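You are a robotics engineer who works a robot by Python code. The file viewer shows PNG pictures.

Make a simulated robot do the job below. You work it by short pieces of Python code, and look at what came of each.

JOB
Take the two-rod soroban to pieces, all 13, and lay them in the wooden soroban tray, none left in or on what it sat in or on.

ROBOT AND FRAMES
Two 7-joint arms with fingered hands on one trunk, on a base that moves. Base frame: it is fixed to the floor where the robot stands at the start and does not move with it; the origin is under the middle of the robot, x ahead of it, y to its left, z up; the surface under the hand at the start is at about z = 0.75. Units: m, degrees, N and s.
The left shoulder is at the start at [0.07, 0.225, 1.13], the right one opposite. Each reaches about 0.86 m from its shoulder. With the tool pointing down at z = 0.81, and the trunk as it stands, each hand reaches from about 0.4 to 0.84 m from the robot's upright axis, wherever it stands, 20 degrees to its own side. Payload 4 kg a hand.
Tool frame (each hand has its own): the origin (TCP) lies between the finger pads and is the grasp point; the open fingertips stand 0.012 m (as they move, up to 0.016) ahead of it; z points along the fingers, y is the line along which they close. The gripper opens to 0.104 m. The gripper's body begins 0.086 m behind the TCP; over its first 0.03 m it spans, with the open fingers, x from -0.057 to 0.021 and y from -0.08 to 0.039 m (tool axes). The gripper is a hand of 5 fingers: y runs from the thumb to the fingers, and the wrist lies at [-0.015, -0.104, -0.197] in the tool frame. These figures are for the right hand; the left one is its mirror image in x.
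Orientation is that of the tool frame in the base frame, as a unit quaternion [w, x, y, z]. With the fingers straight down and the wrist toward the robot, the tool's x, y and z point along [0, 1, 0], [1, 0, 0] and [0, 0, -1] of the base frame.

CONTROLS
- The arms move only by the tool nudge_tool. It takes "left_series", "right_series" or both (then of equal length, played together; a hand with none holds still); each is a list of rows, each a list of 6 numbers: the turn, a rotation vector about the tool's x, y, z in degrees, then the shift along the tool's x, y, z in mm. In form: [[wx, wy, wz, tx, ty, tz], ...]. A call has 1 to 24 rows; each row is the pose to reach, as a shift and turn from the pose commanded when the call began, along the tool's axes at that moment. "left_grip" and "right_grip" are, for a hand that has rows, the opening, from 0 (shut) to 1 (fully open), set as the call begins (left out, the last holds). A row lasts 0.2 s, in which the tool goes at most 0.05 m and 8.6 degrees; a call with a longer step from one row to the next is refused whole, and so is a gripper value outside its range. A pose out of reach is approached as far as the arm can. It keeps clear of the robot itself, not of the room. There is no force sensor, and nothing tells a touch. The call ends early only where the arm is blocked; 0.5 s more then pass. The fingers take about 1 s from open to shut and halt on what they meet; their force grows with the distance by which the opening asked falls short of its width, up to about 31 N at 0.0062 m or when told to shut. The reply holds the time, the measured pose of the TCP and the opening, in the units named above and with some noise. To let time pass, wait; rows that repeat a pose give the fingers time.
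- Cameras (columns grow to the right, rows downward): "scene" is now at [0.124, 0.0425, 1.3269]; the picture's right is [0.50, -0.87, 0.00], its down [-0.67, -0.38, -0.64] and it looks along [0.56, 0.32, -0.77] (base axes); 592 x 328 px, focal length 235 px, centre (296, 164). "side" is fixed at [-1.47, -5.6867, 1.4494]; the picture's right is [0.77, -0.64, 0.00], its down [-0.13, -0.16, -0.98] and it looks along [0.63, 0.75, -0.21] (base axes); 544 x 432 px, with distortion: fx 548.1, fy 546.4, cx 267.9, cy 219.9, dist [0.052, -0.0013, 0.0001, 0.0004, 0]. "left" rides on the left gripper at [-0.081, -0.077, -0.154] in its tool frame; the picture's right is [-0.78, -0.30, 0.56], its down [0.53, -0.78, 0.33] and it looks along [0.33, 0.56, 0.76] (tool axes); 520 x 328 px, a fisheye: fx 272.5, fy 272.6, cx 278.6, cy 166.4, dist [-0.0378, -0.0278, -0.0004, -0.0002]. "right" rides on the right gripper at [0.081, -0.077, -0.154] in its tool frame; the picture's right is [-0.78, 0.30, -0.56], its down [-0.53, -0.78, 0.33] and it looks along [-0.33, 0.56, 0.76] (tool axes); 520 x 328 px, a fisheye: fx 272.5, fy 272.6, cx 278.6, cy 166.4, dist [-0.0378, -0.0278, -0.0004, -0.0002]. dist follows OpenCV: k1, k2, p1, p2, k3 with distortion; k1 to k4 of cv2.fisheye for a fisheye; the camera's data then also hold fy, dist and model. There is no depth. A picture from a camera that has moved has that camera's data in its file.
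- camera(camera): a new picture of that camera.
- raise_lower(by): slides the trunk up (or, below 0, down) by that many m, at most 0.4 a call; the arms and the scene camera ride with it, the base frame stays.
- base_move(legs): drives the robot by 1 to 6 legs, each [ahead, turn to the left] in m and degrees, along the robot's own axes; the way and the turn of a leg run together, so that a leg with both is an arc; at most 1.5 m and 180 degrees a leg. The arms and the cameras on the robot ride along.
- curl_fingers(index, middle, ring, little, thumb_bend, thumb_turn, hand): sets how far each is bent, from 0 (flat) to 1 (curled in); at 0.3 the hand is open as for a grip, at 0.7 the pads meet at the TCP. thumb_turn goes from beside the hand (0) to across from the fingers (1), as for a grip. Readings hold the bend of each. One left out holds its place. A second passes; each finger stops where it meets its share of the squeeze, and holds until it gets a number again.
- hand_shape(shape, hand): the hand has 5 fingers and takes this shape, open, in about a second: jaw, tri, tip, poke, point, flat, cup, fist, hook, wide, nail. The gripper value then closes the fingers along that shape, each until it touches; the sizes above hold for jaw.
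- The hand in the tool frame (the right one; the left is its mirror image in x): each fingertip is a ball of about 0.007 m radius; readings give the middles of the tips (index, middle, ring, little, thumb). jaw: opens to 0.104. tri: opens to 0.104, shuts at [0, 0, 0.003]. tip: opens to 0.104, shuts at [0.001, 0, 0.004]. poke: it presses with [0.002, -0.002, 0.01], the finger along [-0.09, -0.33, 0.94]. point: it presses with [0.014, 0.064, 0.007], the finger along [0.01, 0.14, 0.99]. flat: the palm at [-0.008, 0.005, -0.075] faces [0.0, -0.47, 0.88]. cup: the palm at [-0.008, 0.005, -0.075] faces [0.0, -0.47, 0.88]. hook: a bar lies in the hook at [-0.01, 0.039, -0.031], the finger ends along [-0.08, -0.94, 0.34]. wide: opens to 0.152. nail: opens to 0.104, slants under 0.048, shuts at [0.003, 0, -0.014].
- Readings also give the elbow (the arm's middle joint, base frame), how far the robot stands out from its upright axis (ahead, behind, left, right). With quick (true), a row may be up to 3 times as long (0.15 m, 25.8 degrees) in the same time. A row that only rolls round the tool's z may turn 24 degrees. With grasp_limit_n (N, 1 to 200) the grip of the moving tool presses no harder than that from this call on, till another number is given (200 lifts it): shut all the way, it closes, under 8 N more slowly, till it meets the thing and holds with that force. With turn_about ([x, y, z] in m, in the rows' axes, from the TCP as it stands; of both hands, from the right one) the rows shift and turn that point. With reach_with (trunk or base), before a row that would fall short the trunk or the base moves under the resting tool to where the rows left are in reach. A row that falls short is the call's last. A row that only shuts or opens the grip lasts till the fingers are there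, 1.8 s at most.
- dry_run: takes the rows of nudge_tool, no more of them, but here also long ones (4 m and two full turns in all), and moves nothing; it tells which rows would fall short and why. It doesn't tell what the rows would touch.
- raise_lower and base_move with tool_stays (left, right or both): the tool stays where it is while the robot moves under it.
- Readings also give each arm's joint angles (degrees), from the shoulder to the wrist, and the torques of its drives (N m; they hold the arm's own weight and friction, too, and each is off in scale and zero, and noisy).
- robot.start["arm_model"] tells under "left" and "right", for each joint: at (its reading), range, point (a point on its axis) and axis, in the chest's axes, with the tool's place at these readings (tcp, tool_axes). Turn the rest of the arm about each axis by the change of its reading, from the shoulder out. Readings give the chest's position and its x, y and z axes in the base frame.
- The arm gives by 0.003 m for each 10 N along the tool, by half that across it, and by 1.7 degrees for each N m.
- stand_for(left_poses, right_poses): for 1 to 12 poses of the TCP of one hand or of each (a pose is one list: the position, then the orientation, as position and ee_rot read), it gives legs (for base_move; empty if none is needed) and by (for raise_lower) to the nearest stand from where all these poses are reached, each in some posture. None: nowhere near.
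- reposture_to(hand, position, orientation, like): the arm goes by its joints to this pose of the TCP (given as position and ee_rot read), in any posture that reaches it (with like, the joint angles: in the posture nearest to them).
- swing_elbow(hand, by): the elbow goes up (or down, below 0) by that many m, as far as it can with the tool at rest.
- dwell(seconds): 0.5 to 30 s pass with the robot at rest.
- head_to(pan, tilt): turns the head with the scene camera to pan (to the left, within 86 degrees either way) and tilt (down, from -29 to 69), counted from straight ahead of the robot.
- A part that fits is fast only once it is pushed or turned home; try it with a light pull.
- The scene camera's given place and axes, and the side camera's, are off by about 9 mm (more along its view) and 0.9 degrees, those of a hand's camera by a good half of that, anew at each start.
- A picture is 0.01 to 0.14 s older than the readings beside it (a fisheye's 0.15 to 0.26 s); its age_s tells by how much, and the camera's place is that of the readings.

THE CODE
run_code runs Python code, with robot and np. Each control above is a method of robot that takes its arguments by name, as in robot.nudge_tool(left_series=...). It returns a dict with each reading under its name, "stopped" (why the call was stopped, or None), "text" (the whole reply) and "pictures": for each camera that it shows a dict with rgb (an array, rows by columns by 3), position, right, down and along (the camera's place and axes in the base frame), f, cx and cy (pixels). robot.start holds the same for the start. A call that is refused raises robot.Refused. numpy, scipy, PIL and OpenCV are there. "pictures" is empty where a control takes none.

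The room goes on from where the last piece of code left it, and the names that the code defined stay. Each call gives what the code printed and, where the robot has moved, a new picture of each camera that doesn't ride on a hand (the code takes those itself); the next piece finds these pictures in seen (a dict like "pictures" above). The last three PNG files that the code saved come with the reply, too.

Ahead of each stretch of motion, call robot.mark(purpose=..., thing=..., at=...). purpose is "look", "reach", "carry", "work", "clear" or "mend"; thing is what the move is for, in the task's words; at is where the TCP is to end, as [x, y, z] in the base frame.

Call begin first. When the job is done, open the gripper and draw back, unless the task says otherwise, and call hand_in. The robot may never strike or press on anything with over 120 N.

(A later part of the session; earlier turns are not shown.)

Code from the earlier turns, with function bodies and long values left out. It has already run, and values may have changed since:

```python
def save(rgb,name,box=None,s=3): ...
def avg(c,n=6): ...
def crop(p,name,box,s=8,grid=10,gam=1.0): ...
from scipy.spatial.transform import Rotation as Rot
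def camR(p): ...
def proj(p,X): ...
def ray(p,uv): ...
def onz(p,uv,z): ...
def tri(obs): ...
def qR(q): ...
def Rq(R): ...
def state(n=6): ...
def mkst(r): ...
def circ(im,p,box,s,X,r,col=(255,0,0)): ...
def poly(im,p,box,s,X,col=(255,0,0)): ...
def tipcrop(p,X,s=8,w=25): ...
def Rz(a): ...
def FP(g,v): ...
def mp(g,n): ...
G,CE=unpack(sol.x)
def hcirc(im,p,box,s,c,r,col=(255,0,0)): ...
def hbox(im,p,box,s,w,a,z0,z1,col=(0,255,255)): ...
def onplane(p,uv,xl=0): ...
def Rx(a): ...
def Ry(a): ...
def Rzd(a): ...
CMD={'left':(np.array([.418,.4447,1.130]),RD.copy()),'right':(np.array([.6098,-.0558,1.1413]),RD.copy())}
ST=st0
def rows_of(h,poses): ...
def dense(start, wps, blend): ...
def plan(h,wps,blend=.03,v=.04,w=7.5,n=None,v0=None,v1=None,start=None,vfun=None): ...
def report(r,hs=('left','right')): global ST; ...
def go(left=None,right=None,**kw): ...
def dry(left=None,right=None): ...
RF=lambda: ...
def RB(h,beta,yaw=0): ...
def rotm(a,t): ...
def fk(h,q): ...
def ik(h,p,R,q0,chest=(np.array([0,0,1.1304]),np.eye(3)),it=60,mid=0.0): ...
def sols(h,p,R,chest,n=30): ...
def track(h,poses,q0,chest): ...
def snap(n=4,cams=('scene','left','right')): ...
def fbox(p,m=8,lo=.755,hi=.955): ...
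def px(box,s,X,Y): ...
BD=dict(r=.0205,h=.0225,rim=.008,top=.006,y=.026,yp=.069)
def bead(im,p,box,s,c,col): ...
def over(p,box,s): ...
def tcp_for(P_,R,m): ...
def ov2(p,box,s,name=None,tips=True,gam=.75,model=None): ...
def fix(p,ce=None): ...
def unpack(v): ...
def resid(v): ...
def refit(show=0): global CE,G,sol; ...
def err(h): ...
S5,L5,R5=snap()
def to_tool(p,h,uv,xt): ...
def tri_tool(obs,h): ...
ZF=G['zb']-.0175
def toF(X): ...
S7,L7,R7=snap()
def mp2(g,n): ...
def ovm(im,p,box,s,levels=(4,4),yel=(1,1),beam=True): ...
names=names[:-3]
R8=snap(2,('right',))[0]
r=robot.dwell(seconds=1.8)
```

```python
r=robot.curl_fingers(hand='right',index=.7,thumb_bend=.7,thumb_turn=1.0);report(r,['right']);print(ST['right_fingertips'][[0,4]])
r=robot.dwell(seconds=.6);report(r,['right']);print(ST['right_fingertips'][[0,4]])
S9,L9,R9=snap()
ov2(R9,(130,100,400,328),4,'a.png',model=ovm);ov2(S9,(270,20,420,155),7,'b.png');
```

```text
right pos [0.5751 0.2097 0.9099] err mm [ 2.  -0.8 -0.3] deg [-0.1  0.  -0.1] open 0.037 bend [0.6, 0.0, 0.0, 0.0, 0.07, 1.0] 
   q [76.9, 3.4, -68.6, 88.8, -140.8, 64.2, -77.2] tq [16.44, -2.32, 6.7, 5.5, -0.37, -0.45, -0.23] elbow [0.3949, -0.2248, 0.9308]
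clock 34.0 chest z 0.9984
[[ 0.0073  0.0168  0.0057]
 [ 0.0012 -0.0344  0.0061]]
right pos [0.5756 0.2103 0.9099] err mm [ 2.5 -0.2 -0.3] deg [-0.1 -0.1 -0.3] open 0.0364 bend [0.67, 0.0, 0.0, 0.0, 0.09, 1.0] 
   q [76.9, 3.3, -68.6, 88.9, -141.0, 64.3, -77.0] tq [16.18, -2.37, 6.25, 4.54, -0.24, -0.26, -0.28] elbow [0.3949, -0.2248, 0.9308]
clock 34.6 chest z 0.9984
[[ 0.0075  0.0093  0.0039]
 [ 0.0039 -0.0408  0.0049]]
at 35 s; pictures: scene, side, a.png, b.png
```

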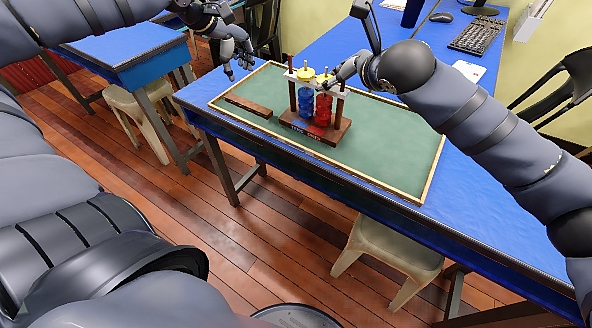

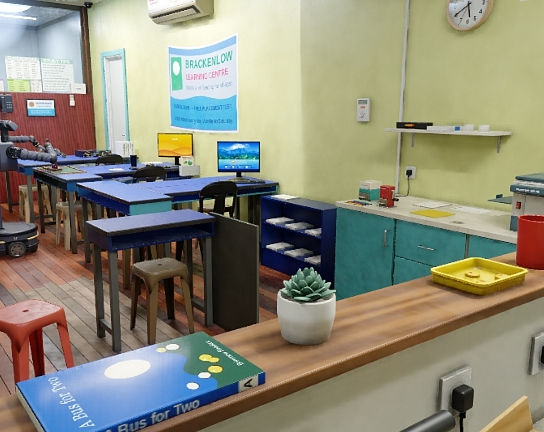

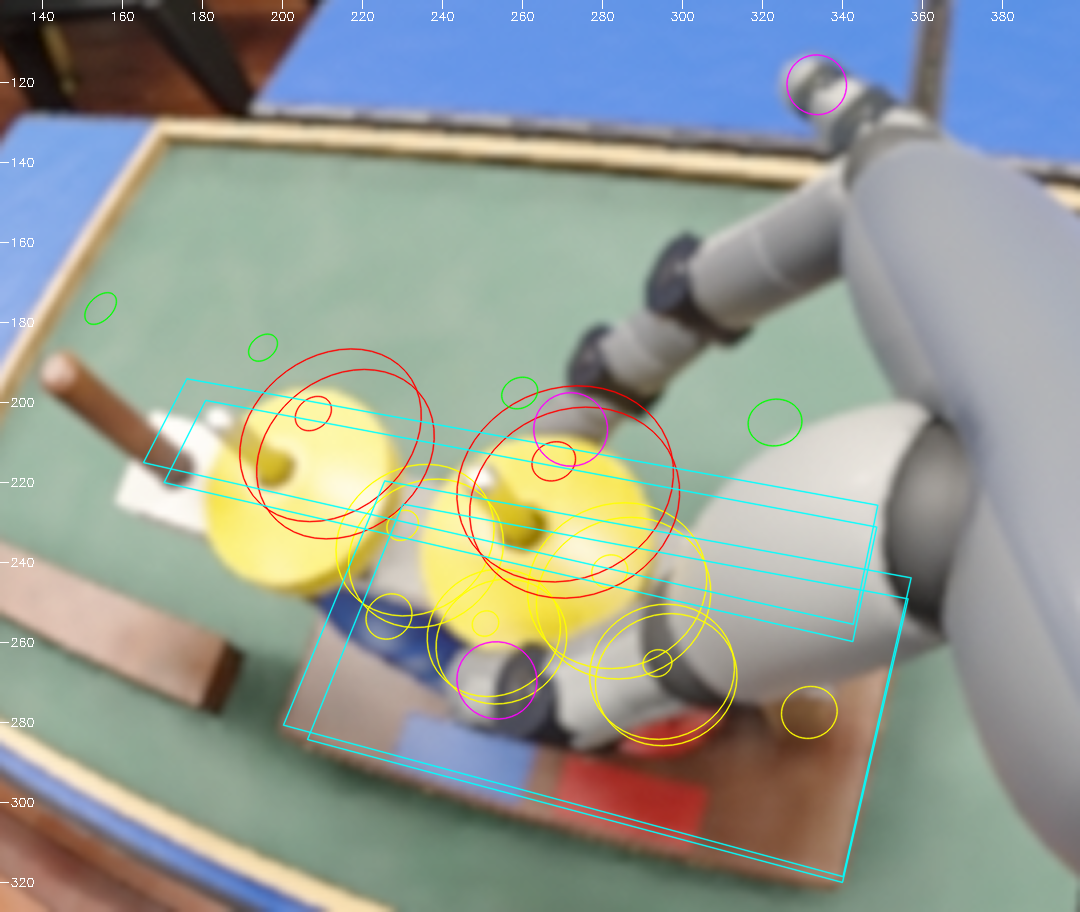

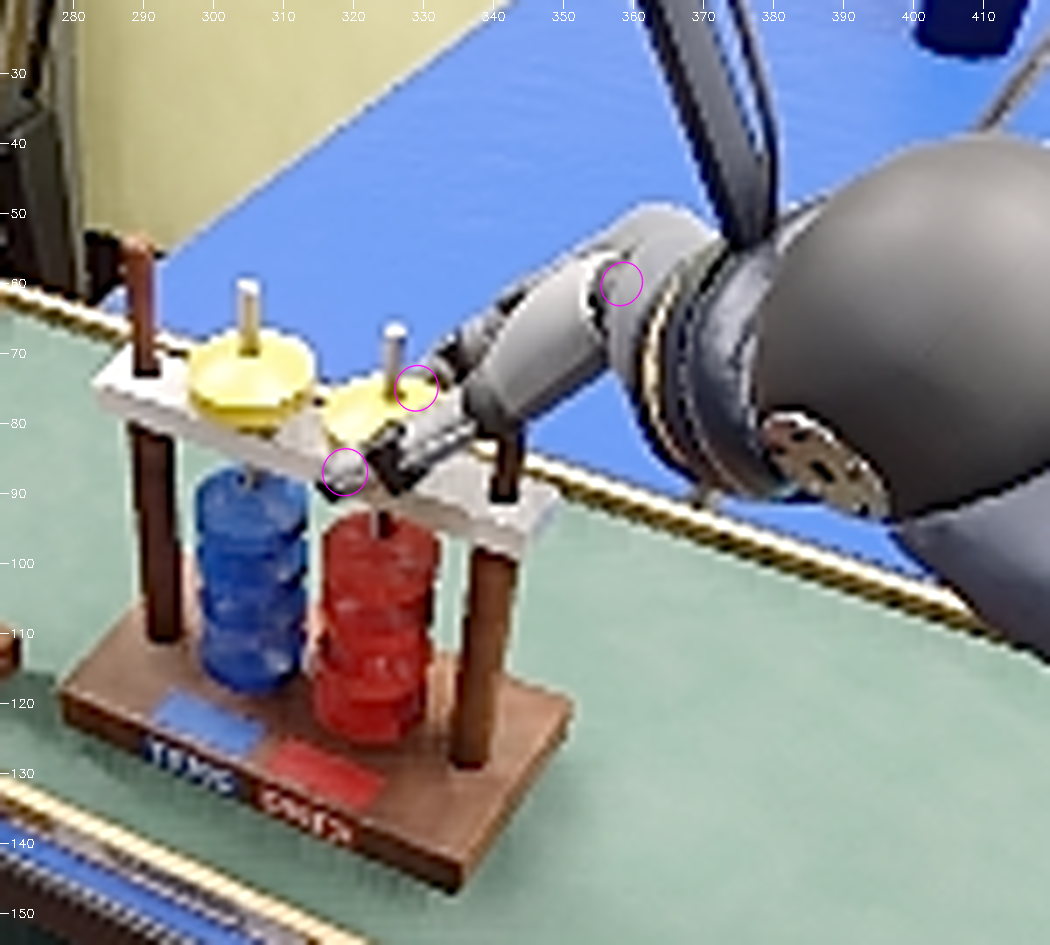

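```python
p0,R_=CMD['right']
t=p0+RF()@[.0165,0,.002]
robot.mark(purpose="mend",thing="soroban frame, leaning under the pinch",at=list(map(float,t)))
go(right=[(p0+(t-p0)*f,R_) for f in (.25,.55,.82,1)]);print(ST['right_fingertips'][[0,4]]);print(toF(ST['right_tips'][[0,4]]))
S9,L9,R9=snap()
ov2(R9,(130,100,400,328),4,'a.png',model=ovm);ov2(S9,(270,20,420,155),7,'b.png',model=ovm);ov2(L9,(355,0,520,190),5,'c.png',model=ovm);
```

```text
right pos [0.59   0.2097 0.9108] err mm [ 0.4  0.1 -1.4] deg [-0.2  0.1 -0.2] open 0.0365 bend [0.69, 0.0, 0.0, 0.0, 0.08, 1.0] 
   q [77.7, 2.8, -68.3, 85.2, -139.1, 62.4, -79.6] tq [17.52, -2.27, 7.58, 5.05, -0.43, -0.92, -0.22] elbow [0.3932, -0.2219, 0.9345]
clock 35.7 chest z 0.9984
[[ 0.0073  0.009   0.004 ]
 [ 0.0031 -0.0431  0.0041]]
[[ 0.025  -0.0237  0.9135]
 [-0.0271 -0.0263  0.9104]]
at 36 s; pictures: scene, side, a.png, b.png, c.png
```

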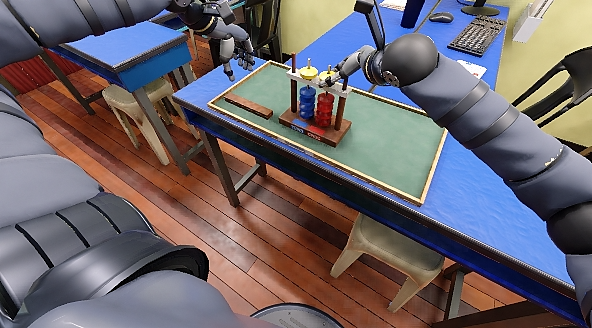

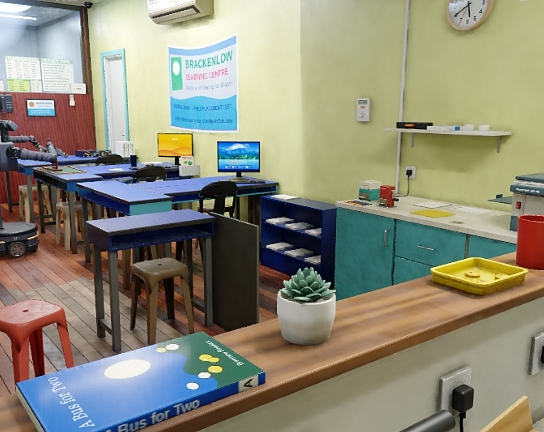

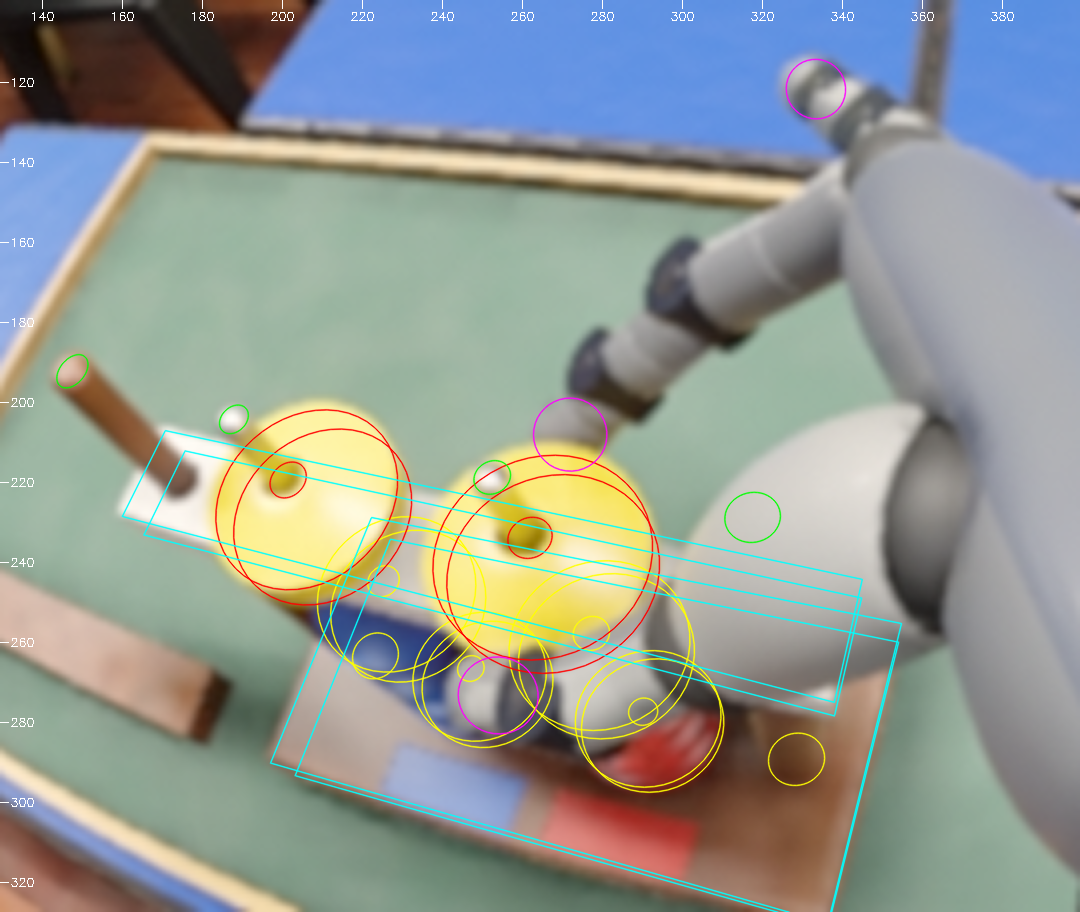

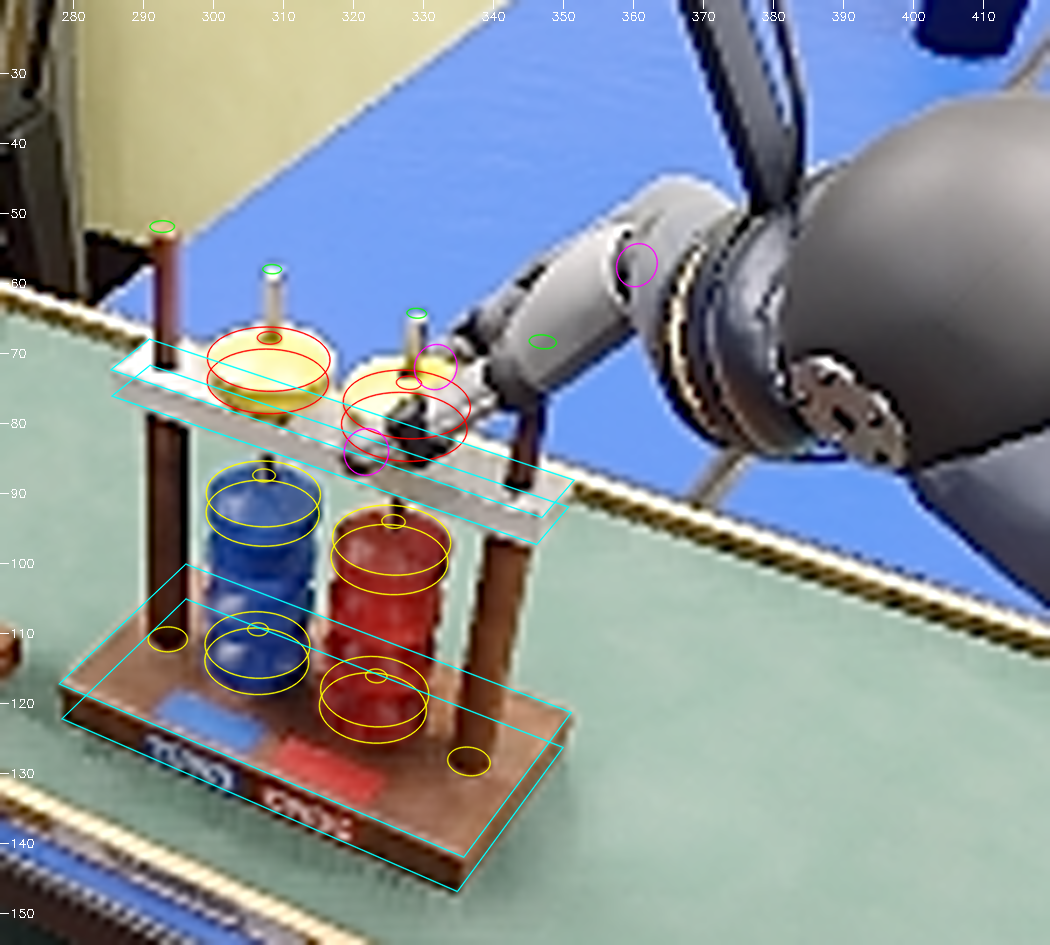

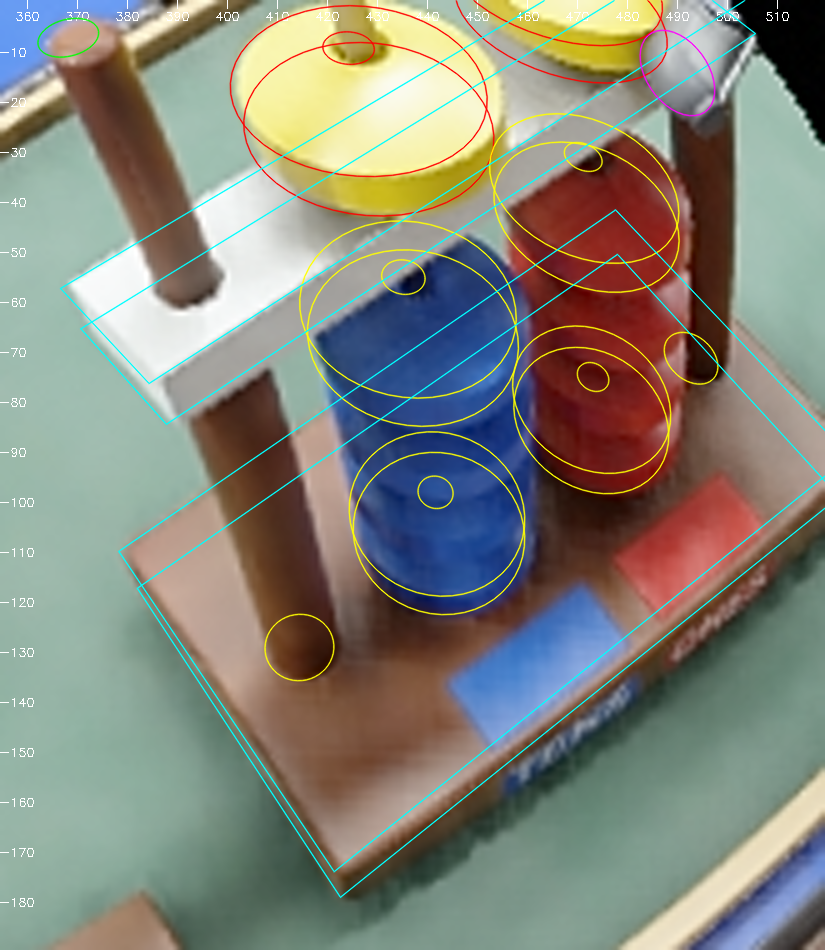

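```python
p0,R_=CMD['right']
robot.mark(purpose="carry",thing="right yellow bead to the soroban tray",at=list(map(float,FP(G,[0,-.15,.776]))))
go(right=[(p0+[0,0,z],R_) for z in (.005,.014,.024)]);print(ST['right_fingertips'][[0,4]]);print(toF(ST['right_tips'][[0,4]]))
S9,L9,R9=snap()
ov2(R9,(130,100,400,328),4,'a.png');ov2(S9,(270,20,420,155),7,'b.png',model=ovm);
```

```text
right pos [0.5893 0.2102 0.9349] err mm [-0.3  0.6 -1.3] deg [-0.2  0.1 -0.2] open 0.0365 bend [0.69, 0.0, 0.0, 0.0, 0.08, 1.0] 
   q [80.0, 2.4, -67.1, 84.7, -136.8, 63.9, -80.2] tq [17.46, -2.53, 7.72, 5.02, -0.41, -0.82, -0.18] elbow [0.3953, -0.2191, 0.9475]
clock 36.8 chest z 0.9984
[[ 0.0073  0.009   0.004 ]
 [ 0.0031 -0.0431  0.0041]]
[[ 0.0243 -0.0232  0.9376]
 [-0.0278 -0.0258  0.9345]]
at 37 s; pictures: scene, side, a.png, b.png
```

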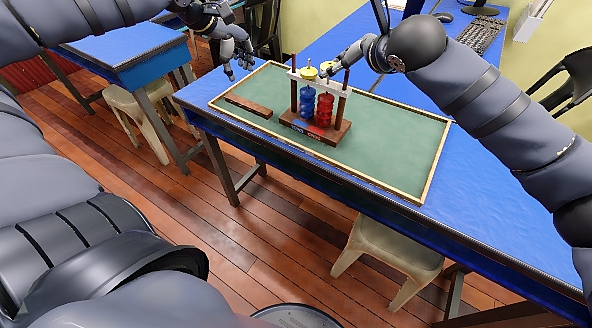

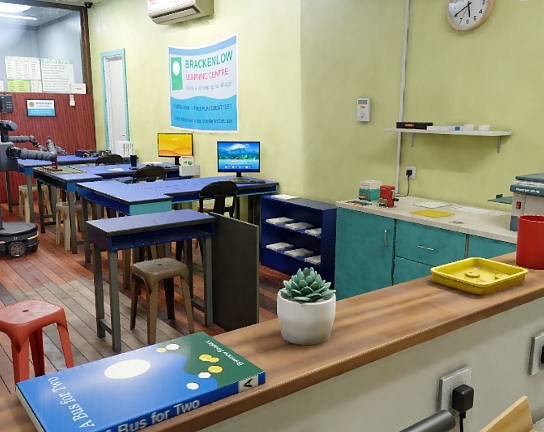

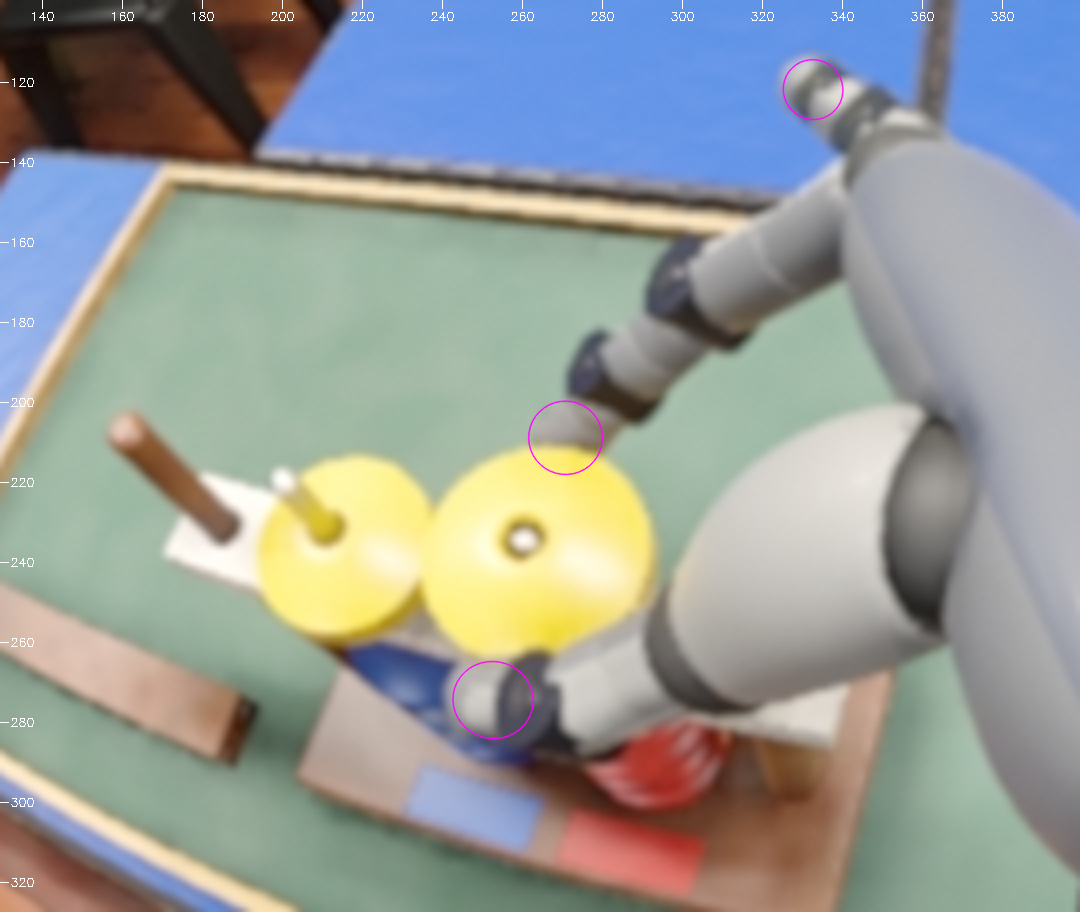

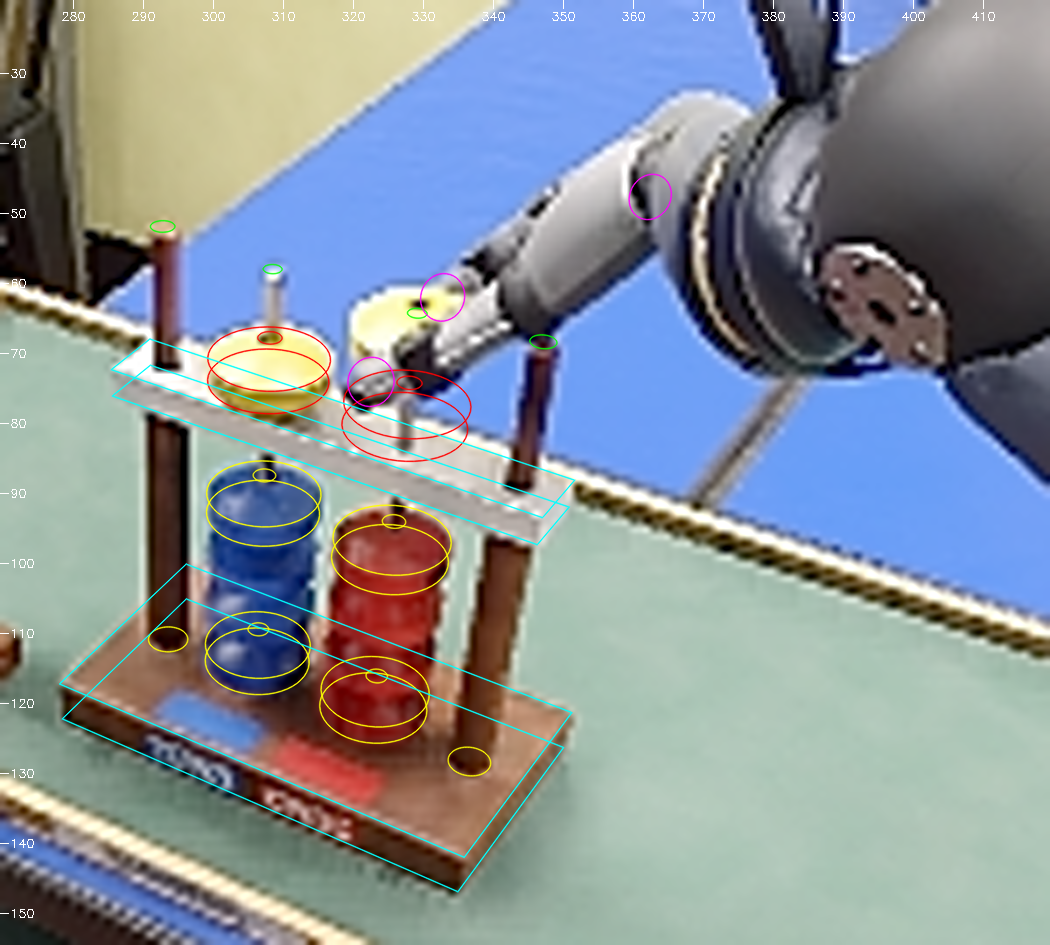

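```python
BIAS={'left':np.array([.0003,.0006,-.001]),'right':np.array([.0002,.0006,-.0003])}
def pose(h,c,R,m): return (FP(G,c)-R@m-BIAS[h],R)
def held(h): return (ST[h+'_fingertips'][0]+ST[h+'_fingertips'][4])/2
def carry_plan(h,spot,m,beta=53,yaw=0):
    p0,R_=CMD[h];c0=toF(p0+BIAS[h]+R_@m);sg=1 if h=='left' else -1
    Rp=RB(h,beta,yaw);Rm=Rot.from_matrix([R_,Rp]).mean().as_matrix()
    zt=.978
    w=[pose(h,[c0[0],c0[1],zt],R_,m),pose(h,[c0[0]+(spot[0]-c0[0])*.6,sg*max(.115,abs(spot[1])*.7),zt],Rm,m),pose(h,[spot[0],spot[1],.85],Rp,m),pose(h,[spot[0],spot[1],ZF+.0123],Rp,m)]
    def vf(x):
        c=toF(x);return .028 if (abs(c[1])<.06 and c[2]<.965) else 1
    return plan(h,w,blend=[.016,.03,.05],v=.046,v0=.008,v1=.004,vfun=vf)
m=held('right');pr=carry_plan('right',(-.015,-.15),m)
print(np.array([toF(p+R@m) for p,R in pr]))
r=dry(right=pr)
if 'every row' in r['text']:
    go(right=pr);print(ST['right_fingertips'][[0,4]]);print(toF(ST['right_tips']))
    S9,L9,R9=snap()
    ov2(R9,(130,100,400,328),4,'a.png');ov2(S9,(270,40,460,190),6,'b.png');
```

```text
[[-0.0014 -0.0251  0.9502]
 [-0.0017 -0.0282  0.9732]
 [-0.0047 -0.0611  0.9783]
 [-0.0086 -0.1029  0.9752]
 [-0.0113 -0.1258  0.941 ]
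 [-0.0131 -0.1371  0.8995]
 [-0.0144 -0.146   0.8587]
 [-0.015  -0.1498  0.8247]
 [-0.0152 -0.1506  0.7993]
 [-0.0152 -0.1506  0.7825]
 [-0.0152 -0.1506  0.7744]]
every row is in reach
right fingertips at the last pose, as now bent (base frame): [[0.578, 0.093, 0.775], [0.674, 0.059, 0.783], [0.664, 0.039, 0.774], [0.641, 0.017, 0.772], [0.526, 0.092, 0.773]]
right pos [0.5678 0.086  0.7741] err mm [-1.2  1.  -0.4] deg [ 0.1  0.1 -0.1] open 0.0363 bend [0.7, 0.0, 0.0, 0.0, 0.06, 1.0] 
   q [65.9, 21.9, -74.6, 101.6, -144.6, 61.5, -83.2] tq [15.9, 0.07, 7.54, 5.56, -0.93, -0.52, -0.05] elbow [0.3577, -0.3313, 0.8772]
clock 39.3 chest z 0.9994
[[ 0.007   0.0072  0.0033]
 [ 0.0032 -0.0441  0.0034]]
[[ 0.0078 -0.1487  0.7757]
 [ 0.1067 -0.1772  0.7825]
 [ 0.0985 -0.1972  0.7732]
 [ 0.0768 -0.2212  0.7722]
 [-0.0435 -0.1516  0.7734]]
at 39 s; pictures: scene, side, a.png, b.png
```

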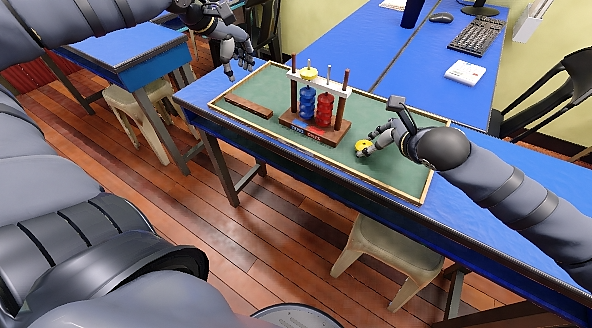

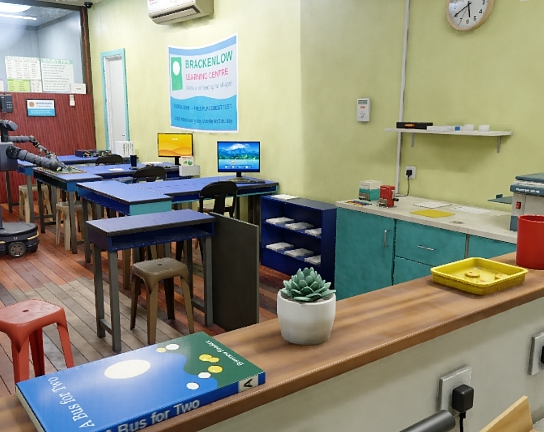

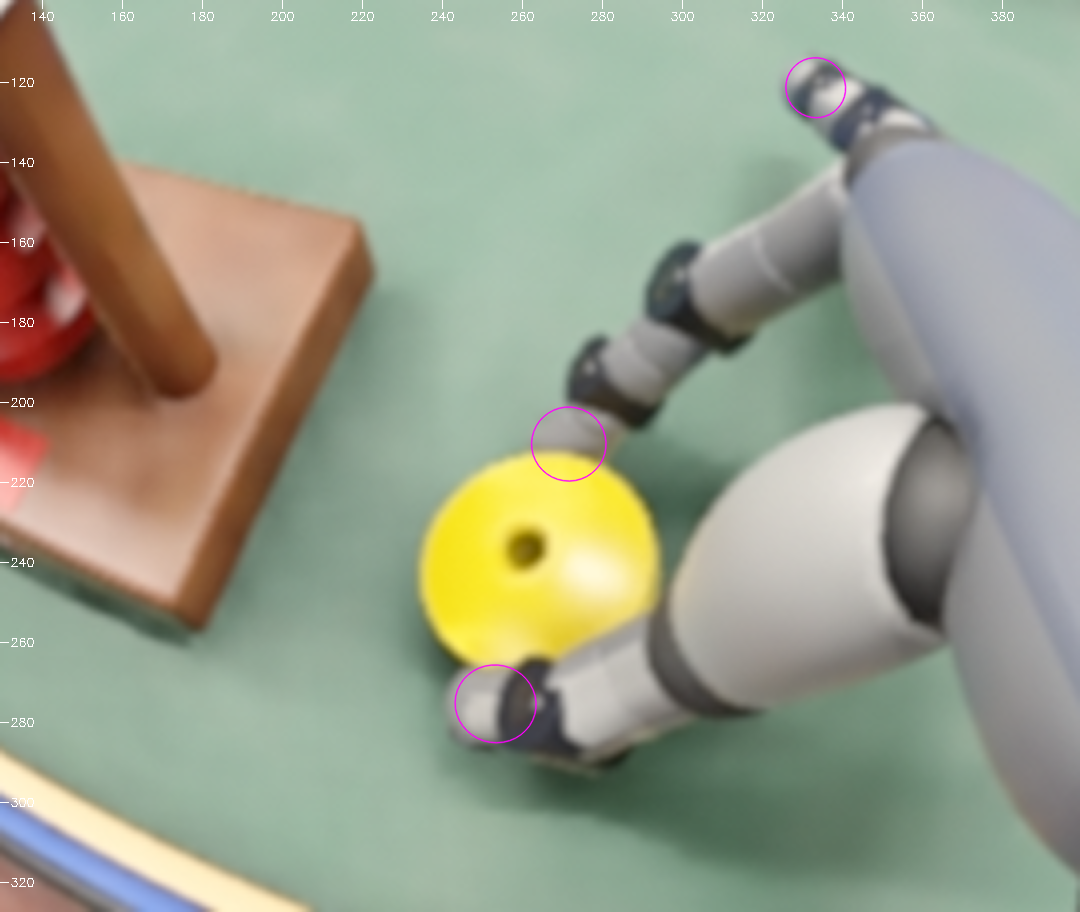

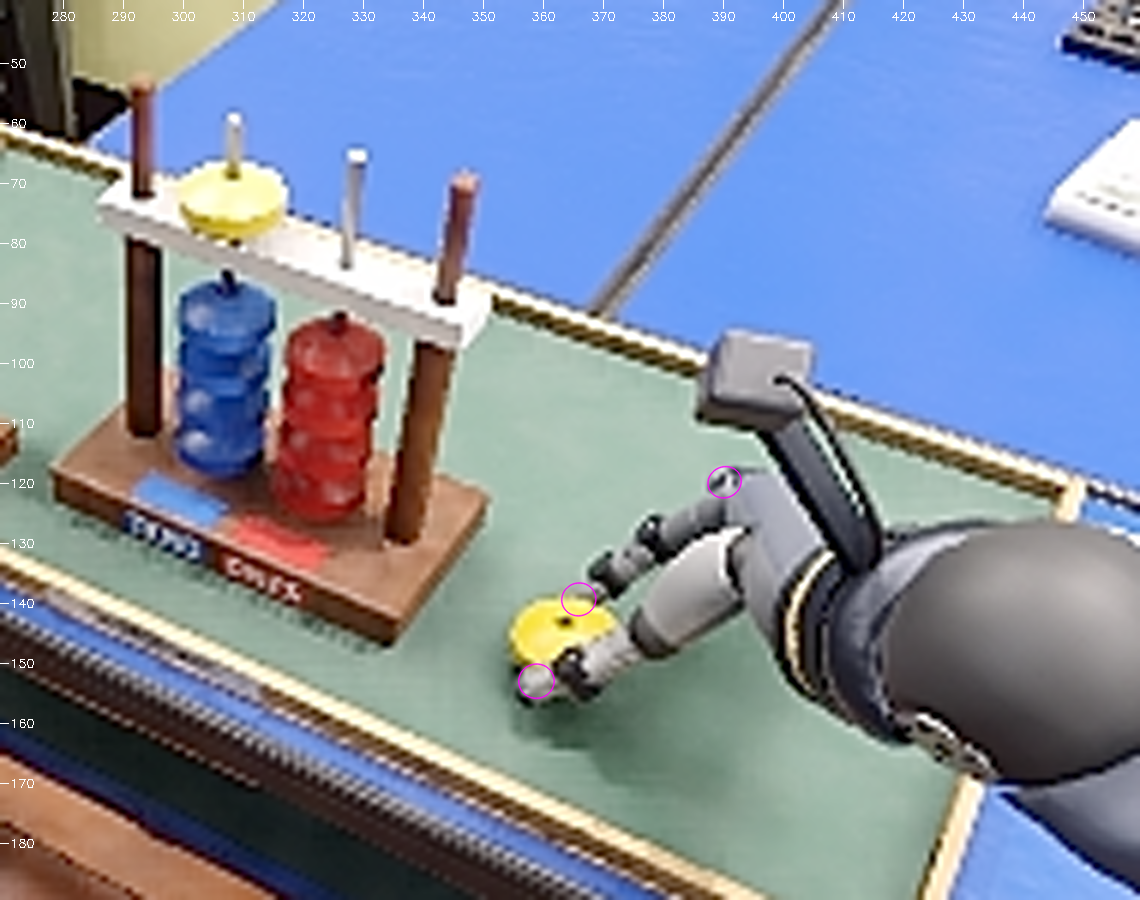

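```python
p0,R_=CMD['right']
go(right=[(p0+[0,0,-.0015],R_)])
robot.mark(purpose="clear",thing="right yellow bead",at=list(map(float,p0+[0,0,.08])))
r=robot.curl_fingers(hand='right',index=.47,thumb_bend=.3);report(r,['right']);print(ST['right_fingertips'][[0,4]])
S9,L9,R9=snap()
ov2(R9,(130,100,400,328),4,'a.png');ov2(S9,(270,40,460,190),6,'b.png');
```

```text
right pos [0.5681 0.0866 0.7723] err mm [-0.9  1.6 -0.7] deg [-0.1  0.1  0. ] open 0.0363 bend [0.7, 0.0, 0.0, 0.0, 0.06, 1.0] 
   q [65.8, 21.8, -74.7, 101.3, -144.7, 61.3, -83.3] tq [15.48, 0.23, 7.51, 5.39, -0.97, -0.66, -0.06] elbow [0.3566, -0.3311, 0.8775]
clock 39.9 chest z 0.9994
right pos [0.5681 0.0864 0.7724] err mm [-0.9  1.4 -0.6] deg [-0.1  0.1  0. ] open 0.0883 bend [0.47, 0.0, 0.0, 0.0, 0.27, 0.98] 
   q [65.8, 21.8, -74.7, 101.4, -144.7, 61.3, -83.2] tq [15.93, -0.37, 7.52, 4.52, -0.81, -0.53, -0.13] elbow [0.3566, -0.3311, 0.8775]
clock 41.2 chest z 0.9994
[[ 0.0063  0.0364  0.0044]
 [-0.0007 -0.0658 -0.0012]]
at 41 s; pictures: scene, side, a.png, b.png
```

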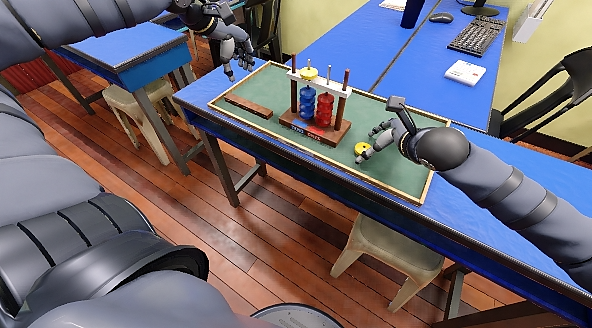

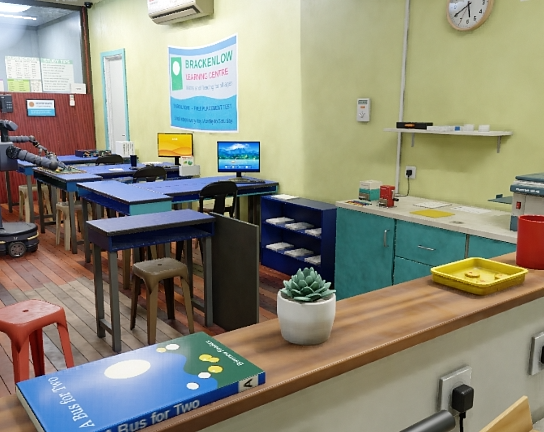

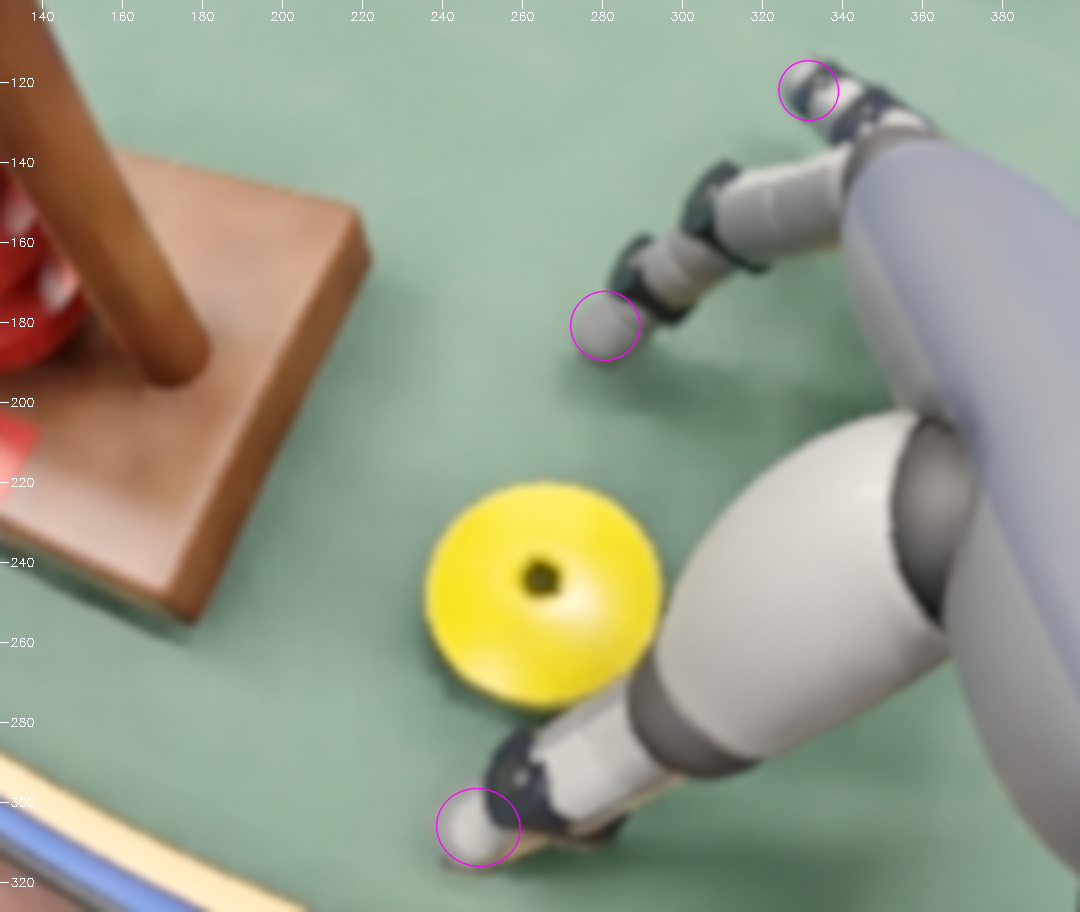

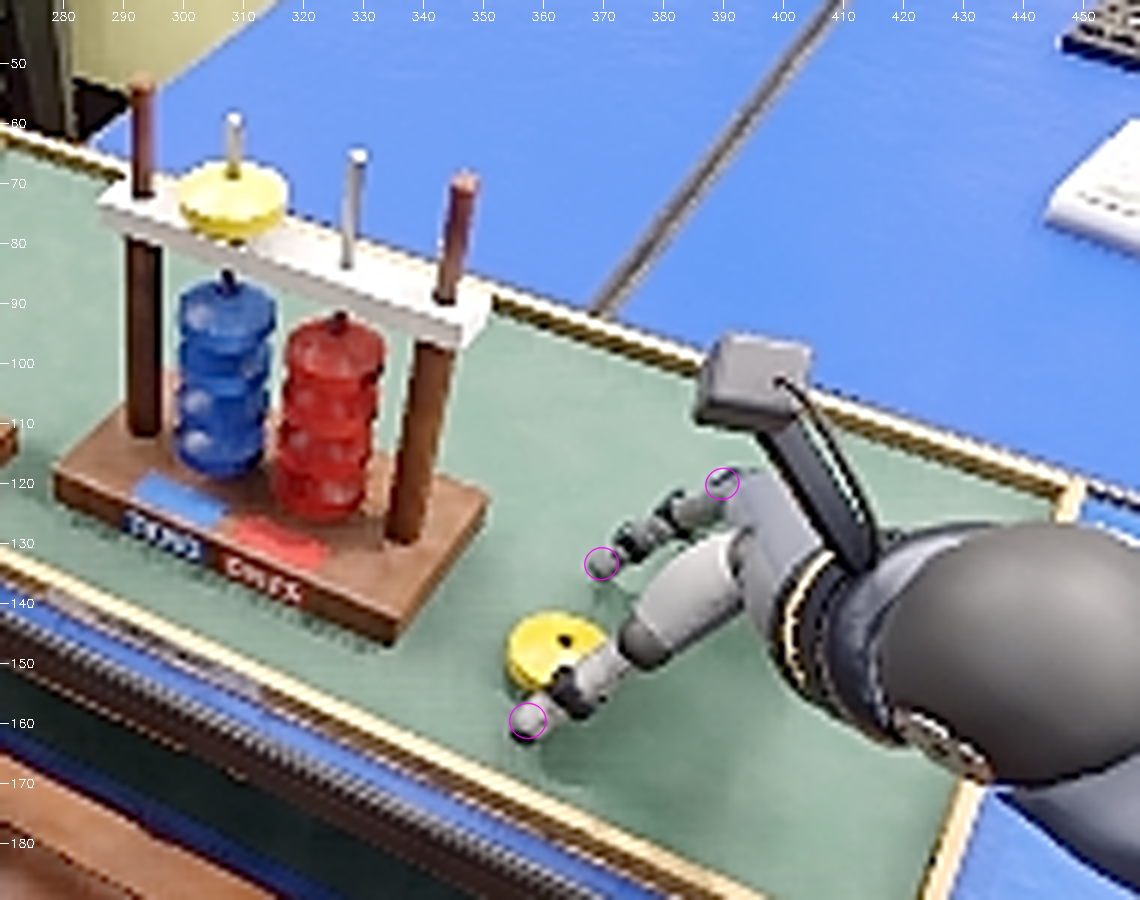

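```python
mG=np.array([.005,-.004,.0042])
Rb=RB('right',68);cY=[0,BD['y'],G['zm']+.0113]
p0,R_=CMD['right'];c0=toF(p0+R_@mG)
w=[pose('right',[c0[0],c0[1]+.005,.94],RB('right',62),mG),pose('right',[0,0,.945],Rb,mG),pose('right',cY,Rb,mG)]
pr=plan('right',w,blend=[.06,.025],v=.046,v0=.008,v1=.004)
print(np.array([toF(p+R@mG) for p,R in pr]))
r=dry(right=pr)
if 'every row' in r['text']:
    robot.mark(purpose="reach",thing="left yellow bead",at=list(map(float,pr[-1][0])))
    go(right=pr);print(ST['right_fingertips'][[0,4]]);print(toF(ST['right_tips'][[0,4]]))
    S9,L9,R9=snap()
    ov2(R9,(130,100,400,328),4,'a.png',model=lambda *a:ovm(*a,yel=(1,0)));ov2(S9,(270,20,460,190),6,'b.png');ov2(L9,(355,0,520,120),6,'c.png');
```

```text
[[-0.0021 -0.1503  0.786 ]
 [-0.0022 -0.1497  0.8104]
 [-0.0022 -0.1487  0.8459]
 [-0.0022 -0.1473  0.8889]
 [-0.002  -0.13    0.9275]
 [-0.0015 -0.0901  0.9422]
 [-0.0008 -0.0474  0.9437]
 [-0.0004 -0.0124  0.9433]
 [-0.0002  0.0099  0.9303]
 [-0.0002  0.0205  0.9166]
 [-0.0002  0.0254  0.9099]]
every row is in reach
right fingertips at the last pose, as now bent (base frame): [[0.618, 0.266, 0.91], [0.685, 0.238, 0.925], [0.676, 0.216, 0.922], [0.653, 0.194, 0.926], [0.514, 0.264, 0.912]]
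right pos [0.5803 0.2607 0.9113] err mm [-0.3 -0.3 -0.6] deg [ 0.2 -0.1 -0. ] open 0.0881 bend [0.47, 0.0, 0.0, 0.0, 0.26, 0.99] 
   q [100.1, -15.8, -86.0, 59.3, -116.7, 70.6, -89.2] tq [16.6, 2.65, 6.27, 1.85, -0.86, -0.52, -0.06] elbow [0.3757, -0.1165, 1.0542]
clock 43.7 chest z 0.9972
[[ 0.0063  0.0364  0.0044]
 [-0.0007 -0.0658 -0.0012]]
[[ 0.0399  0.0264  0.9096]
 [-0.0623  0.0178  0.9121]]
at 44 s; pictures: scene, side, a.png, b.png, c.png
```

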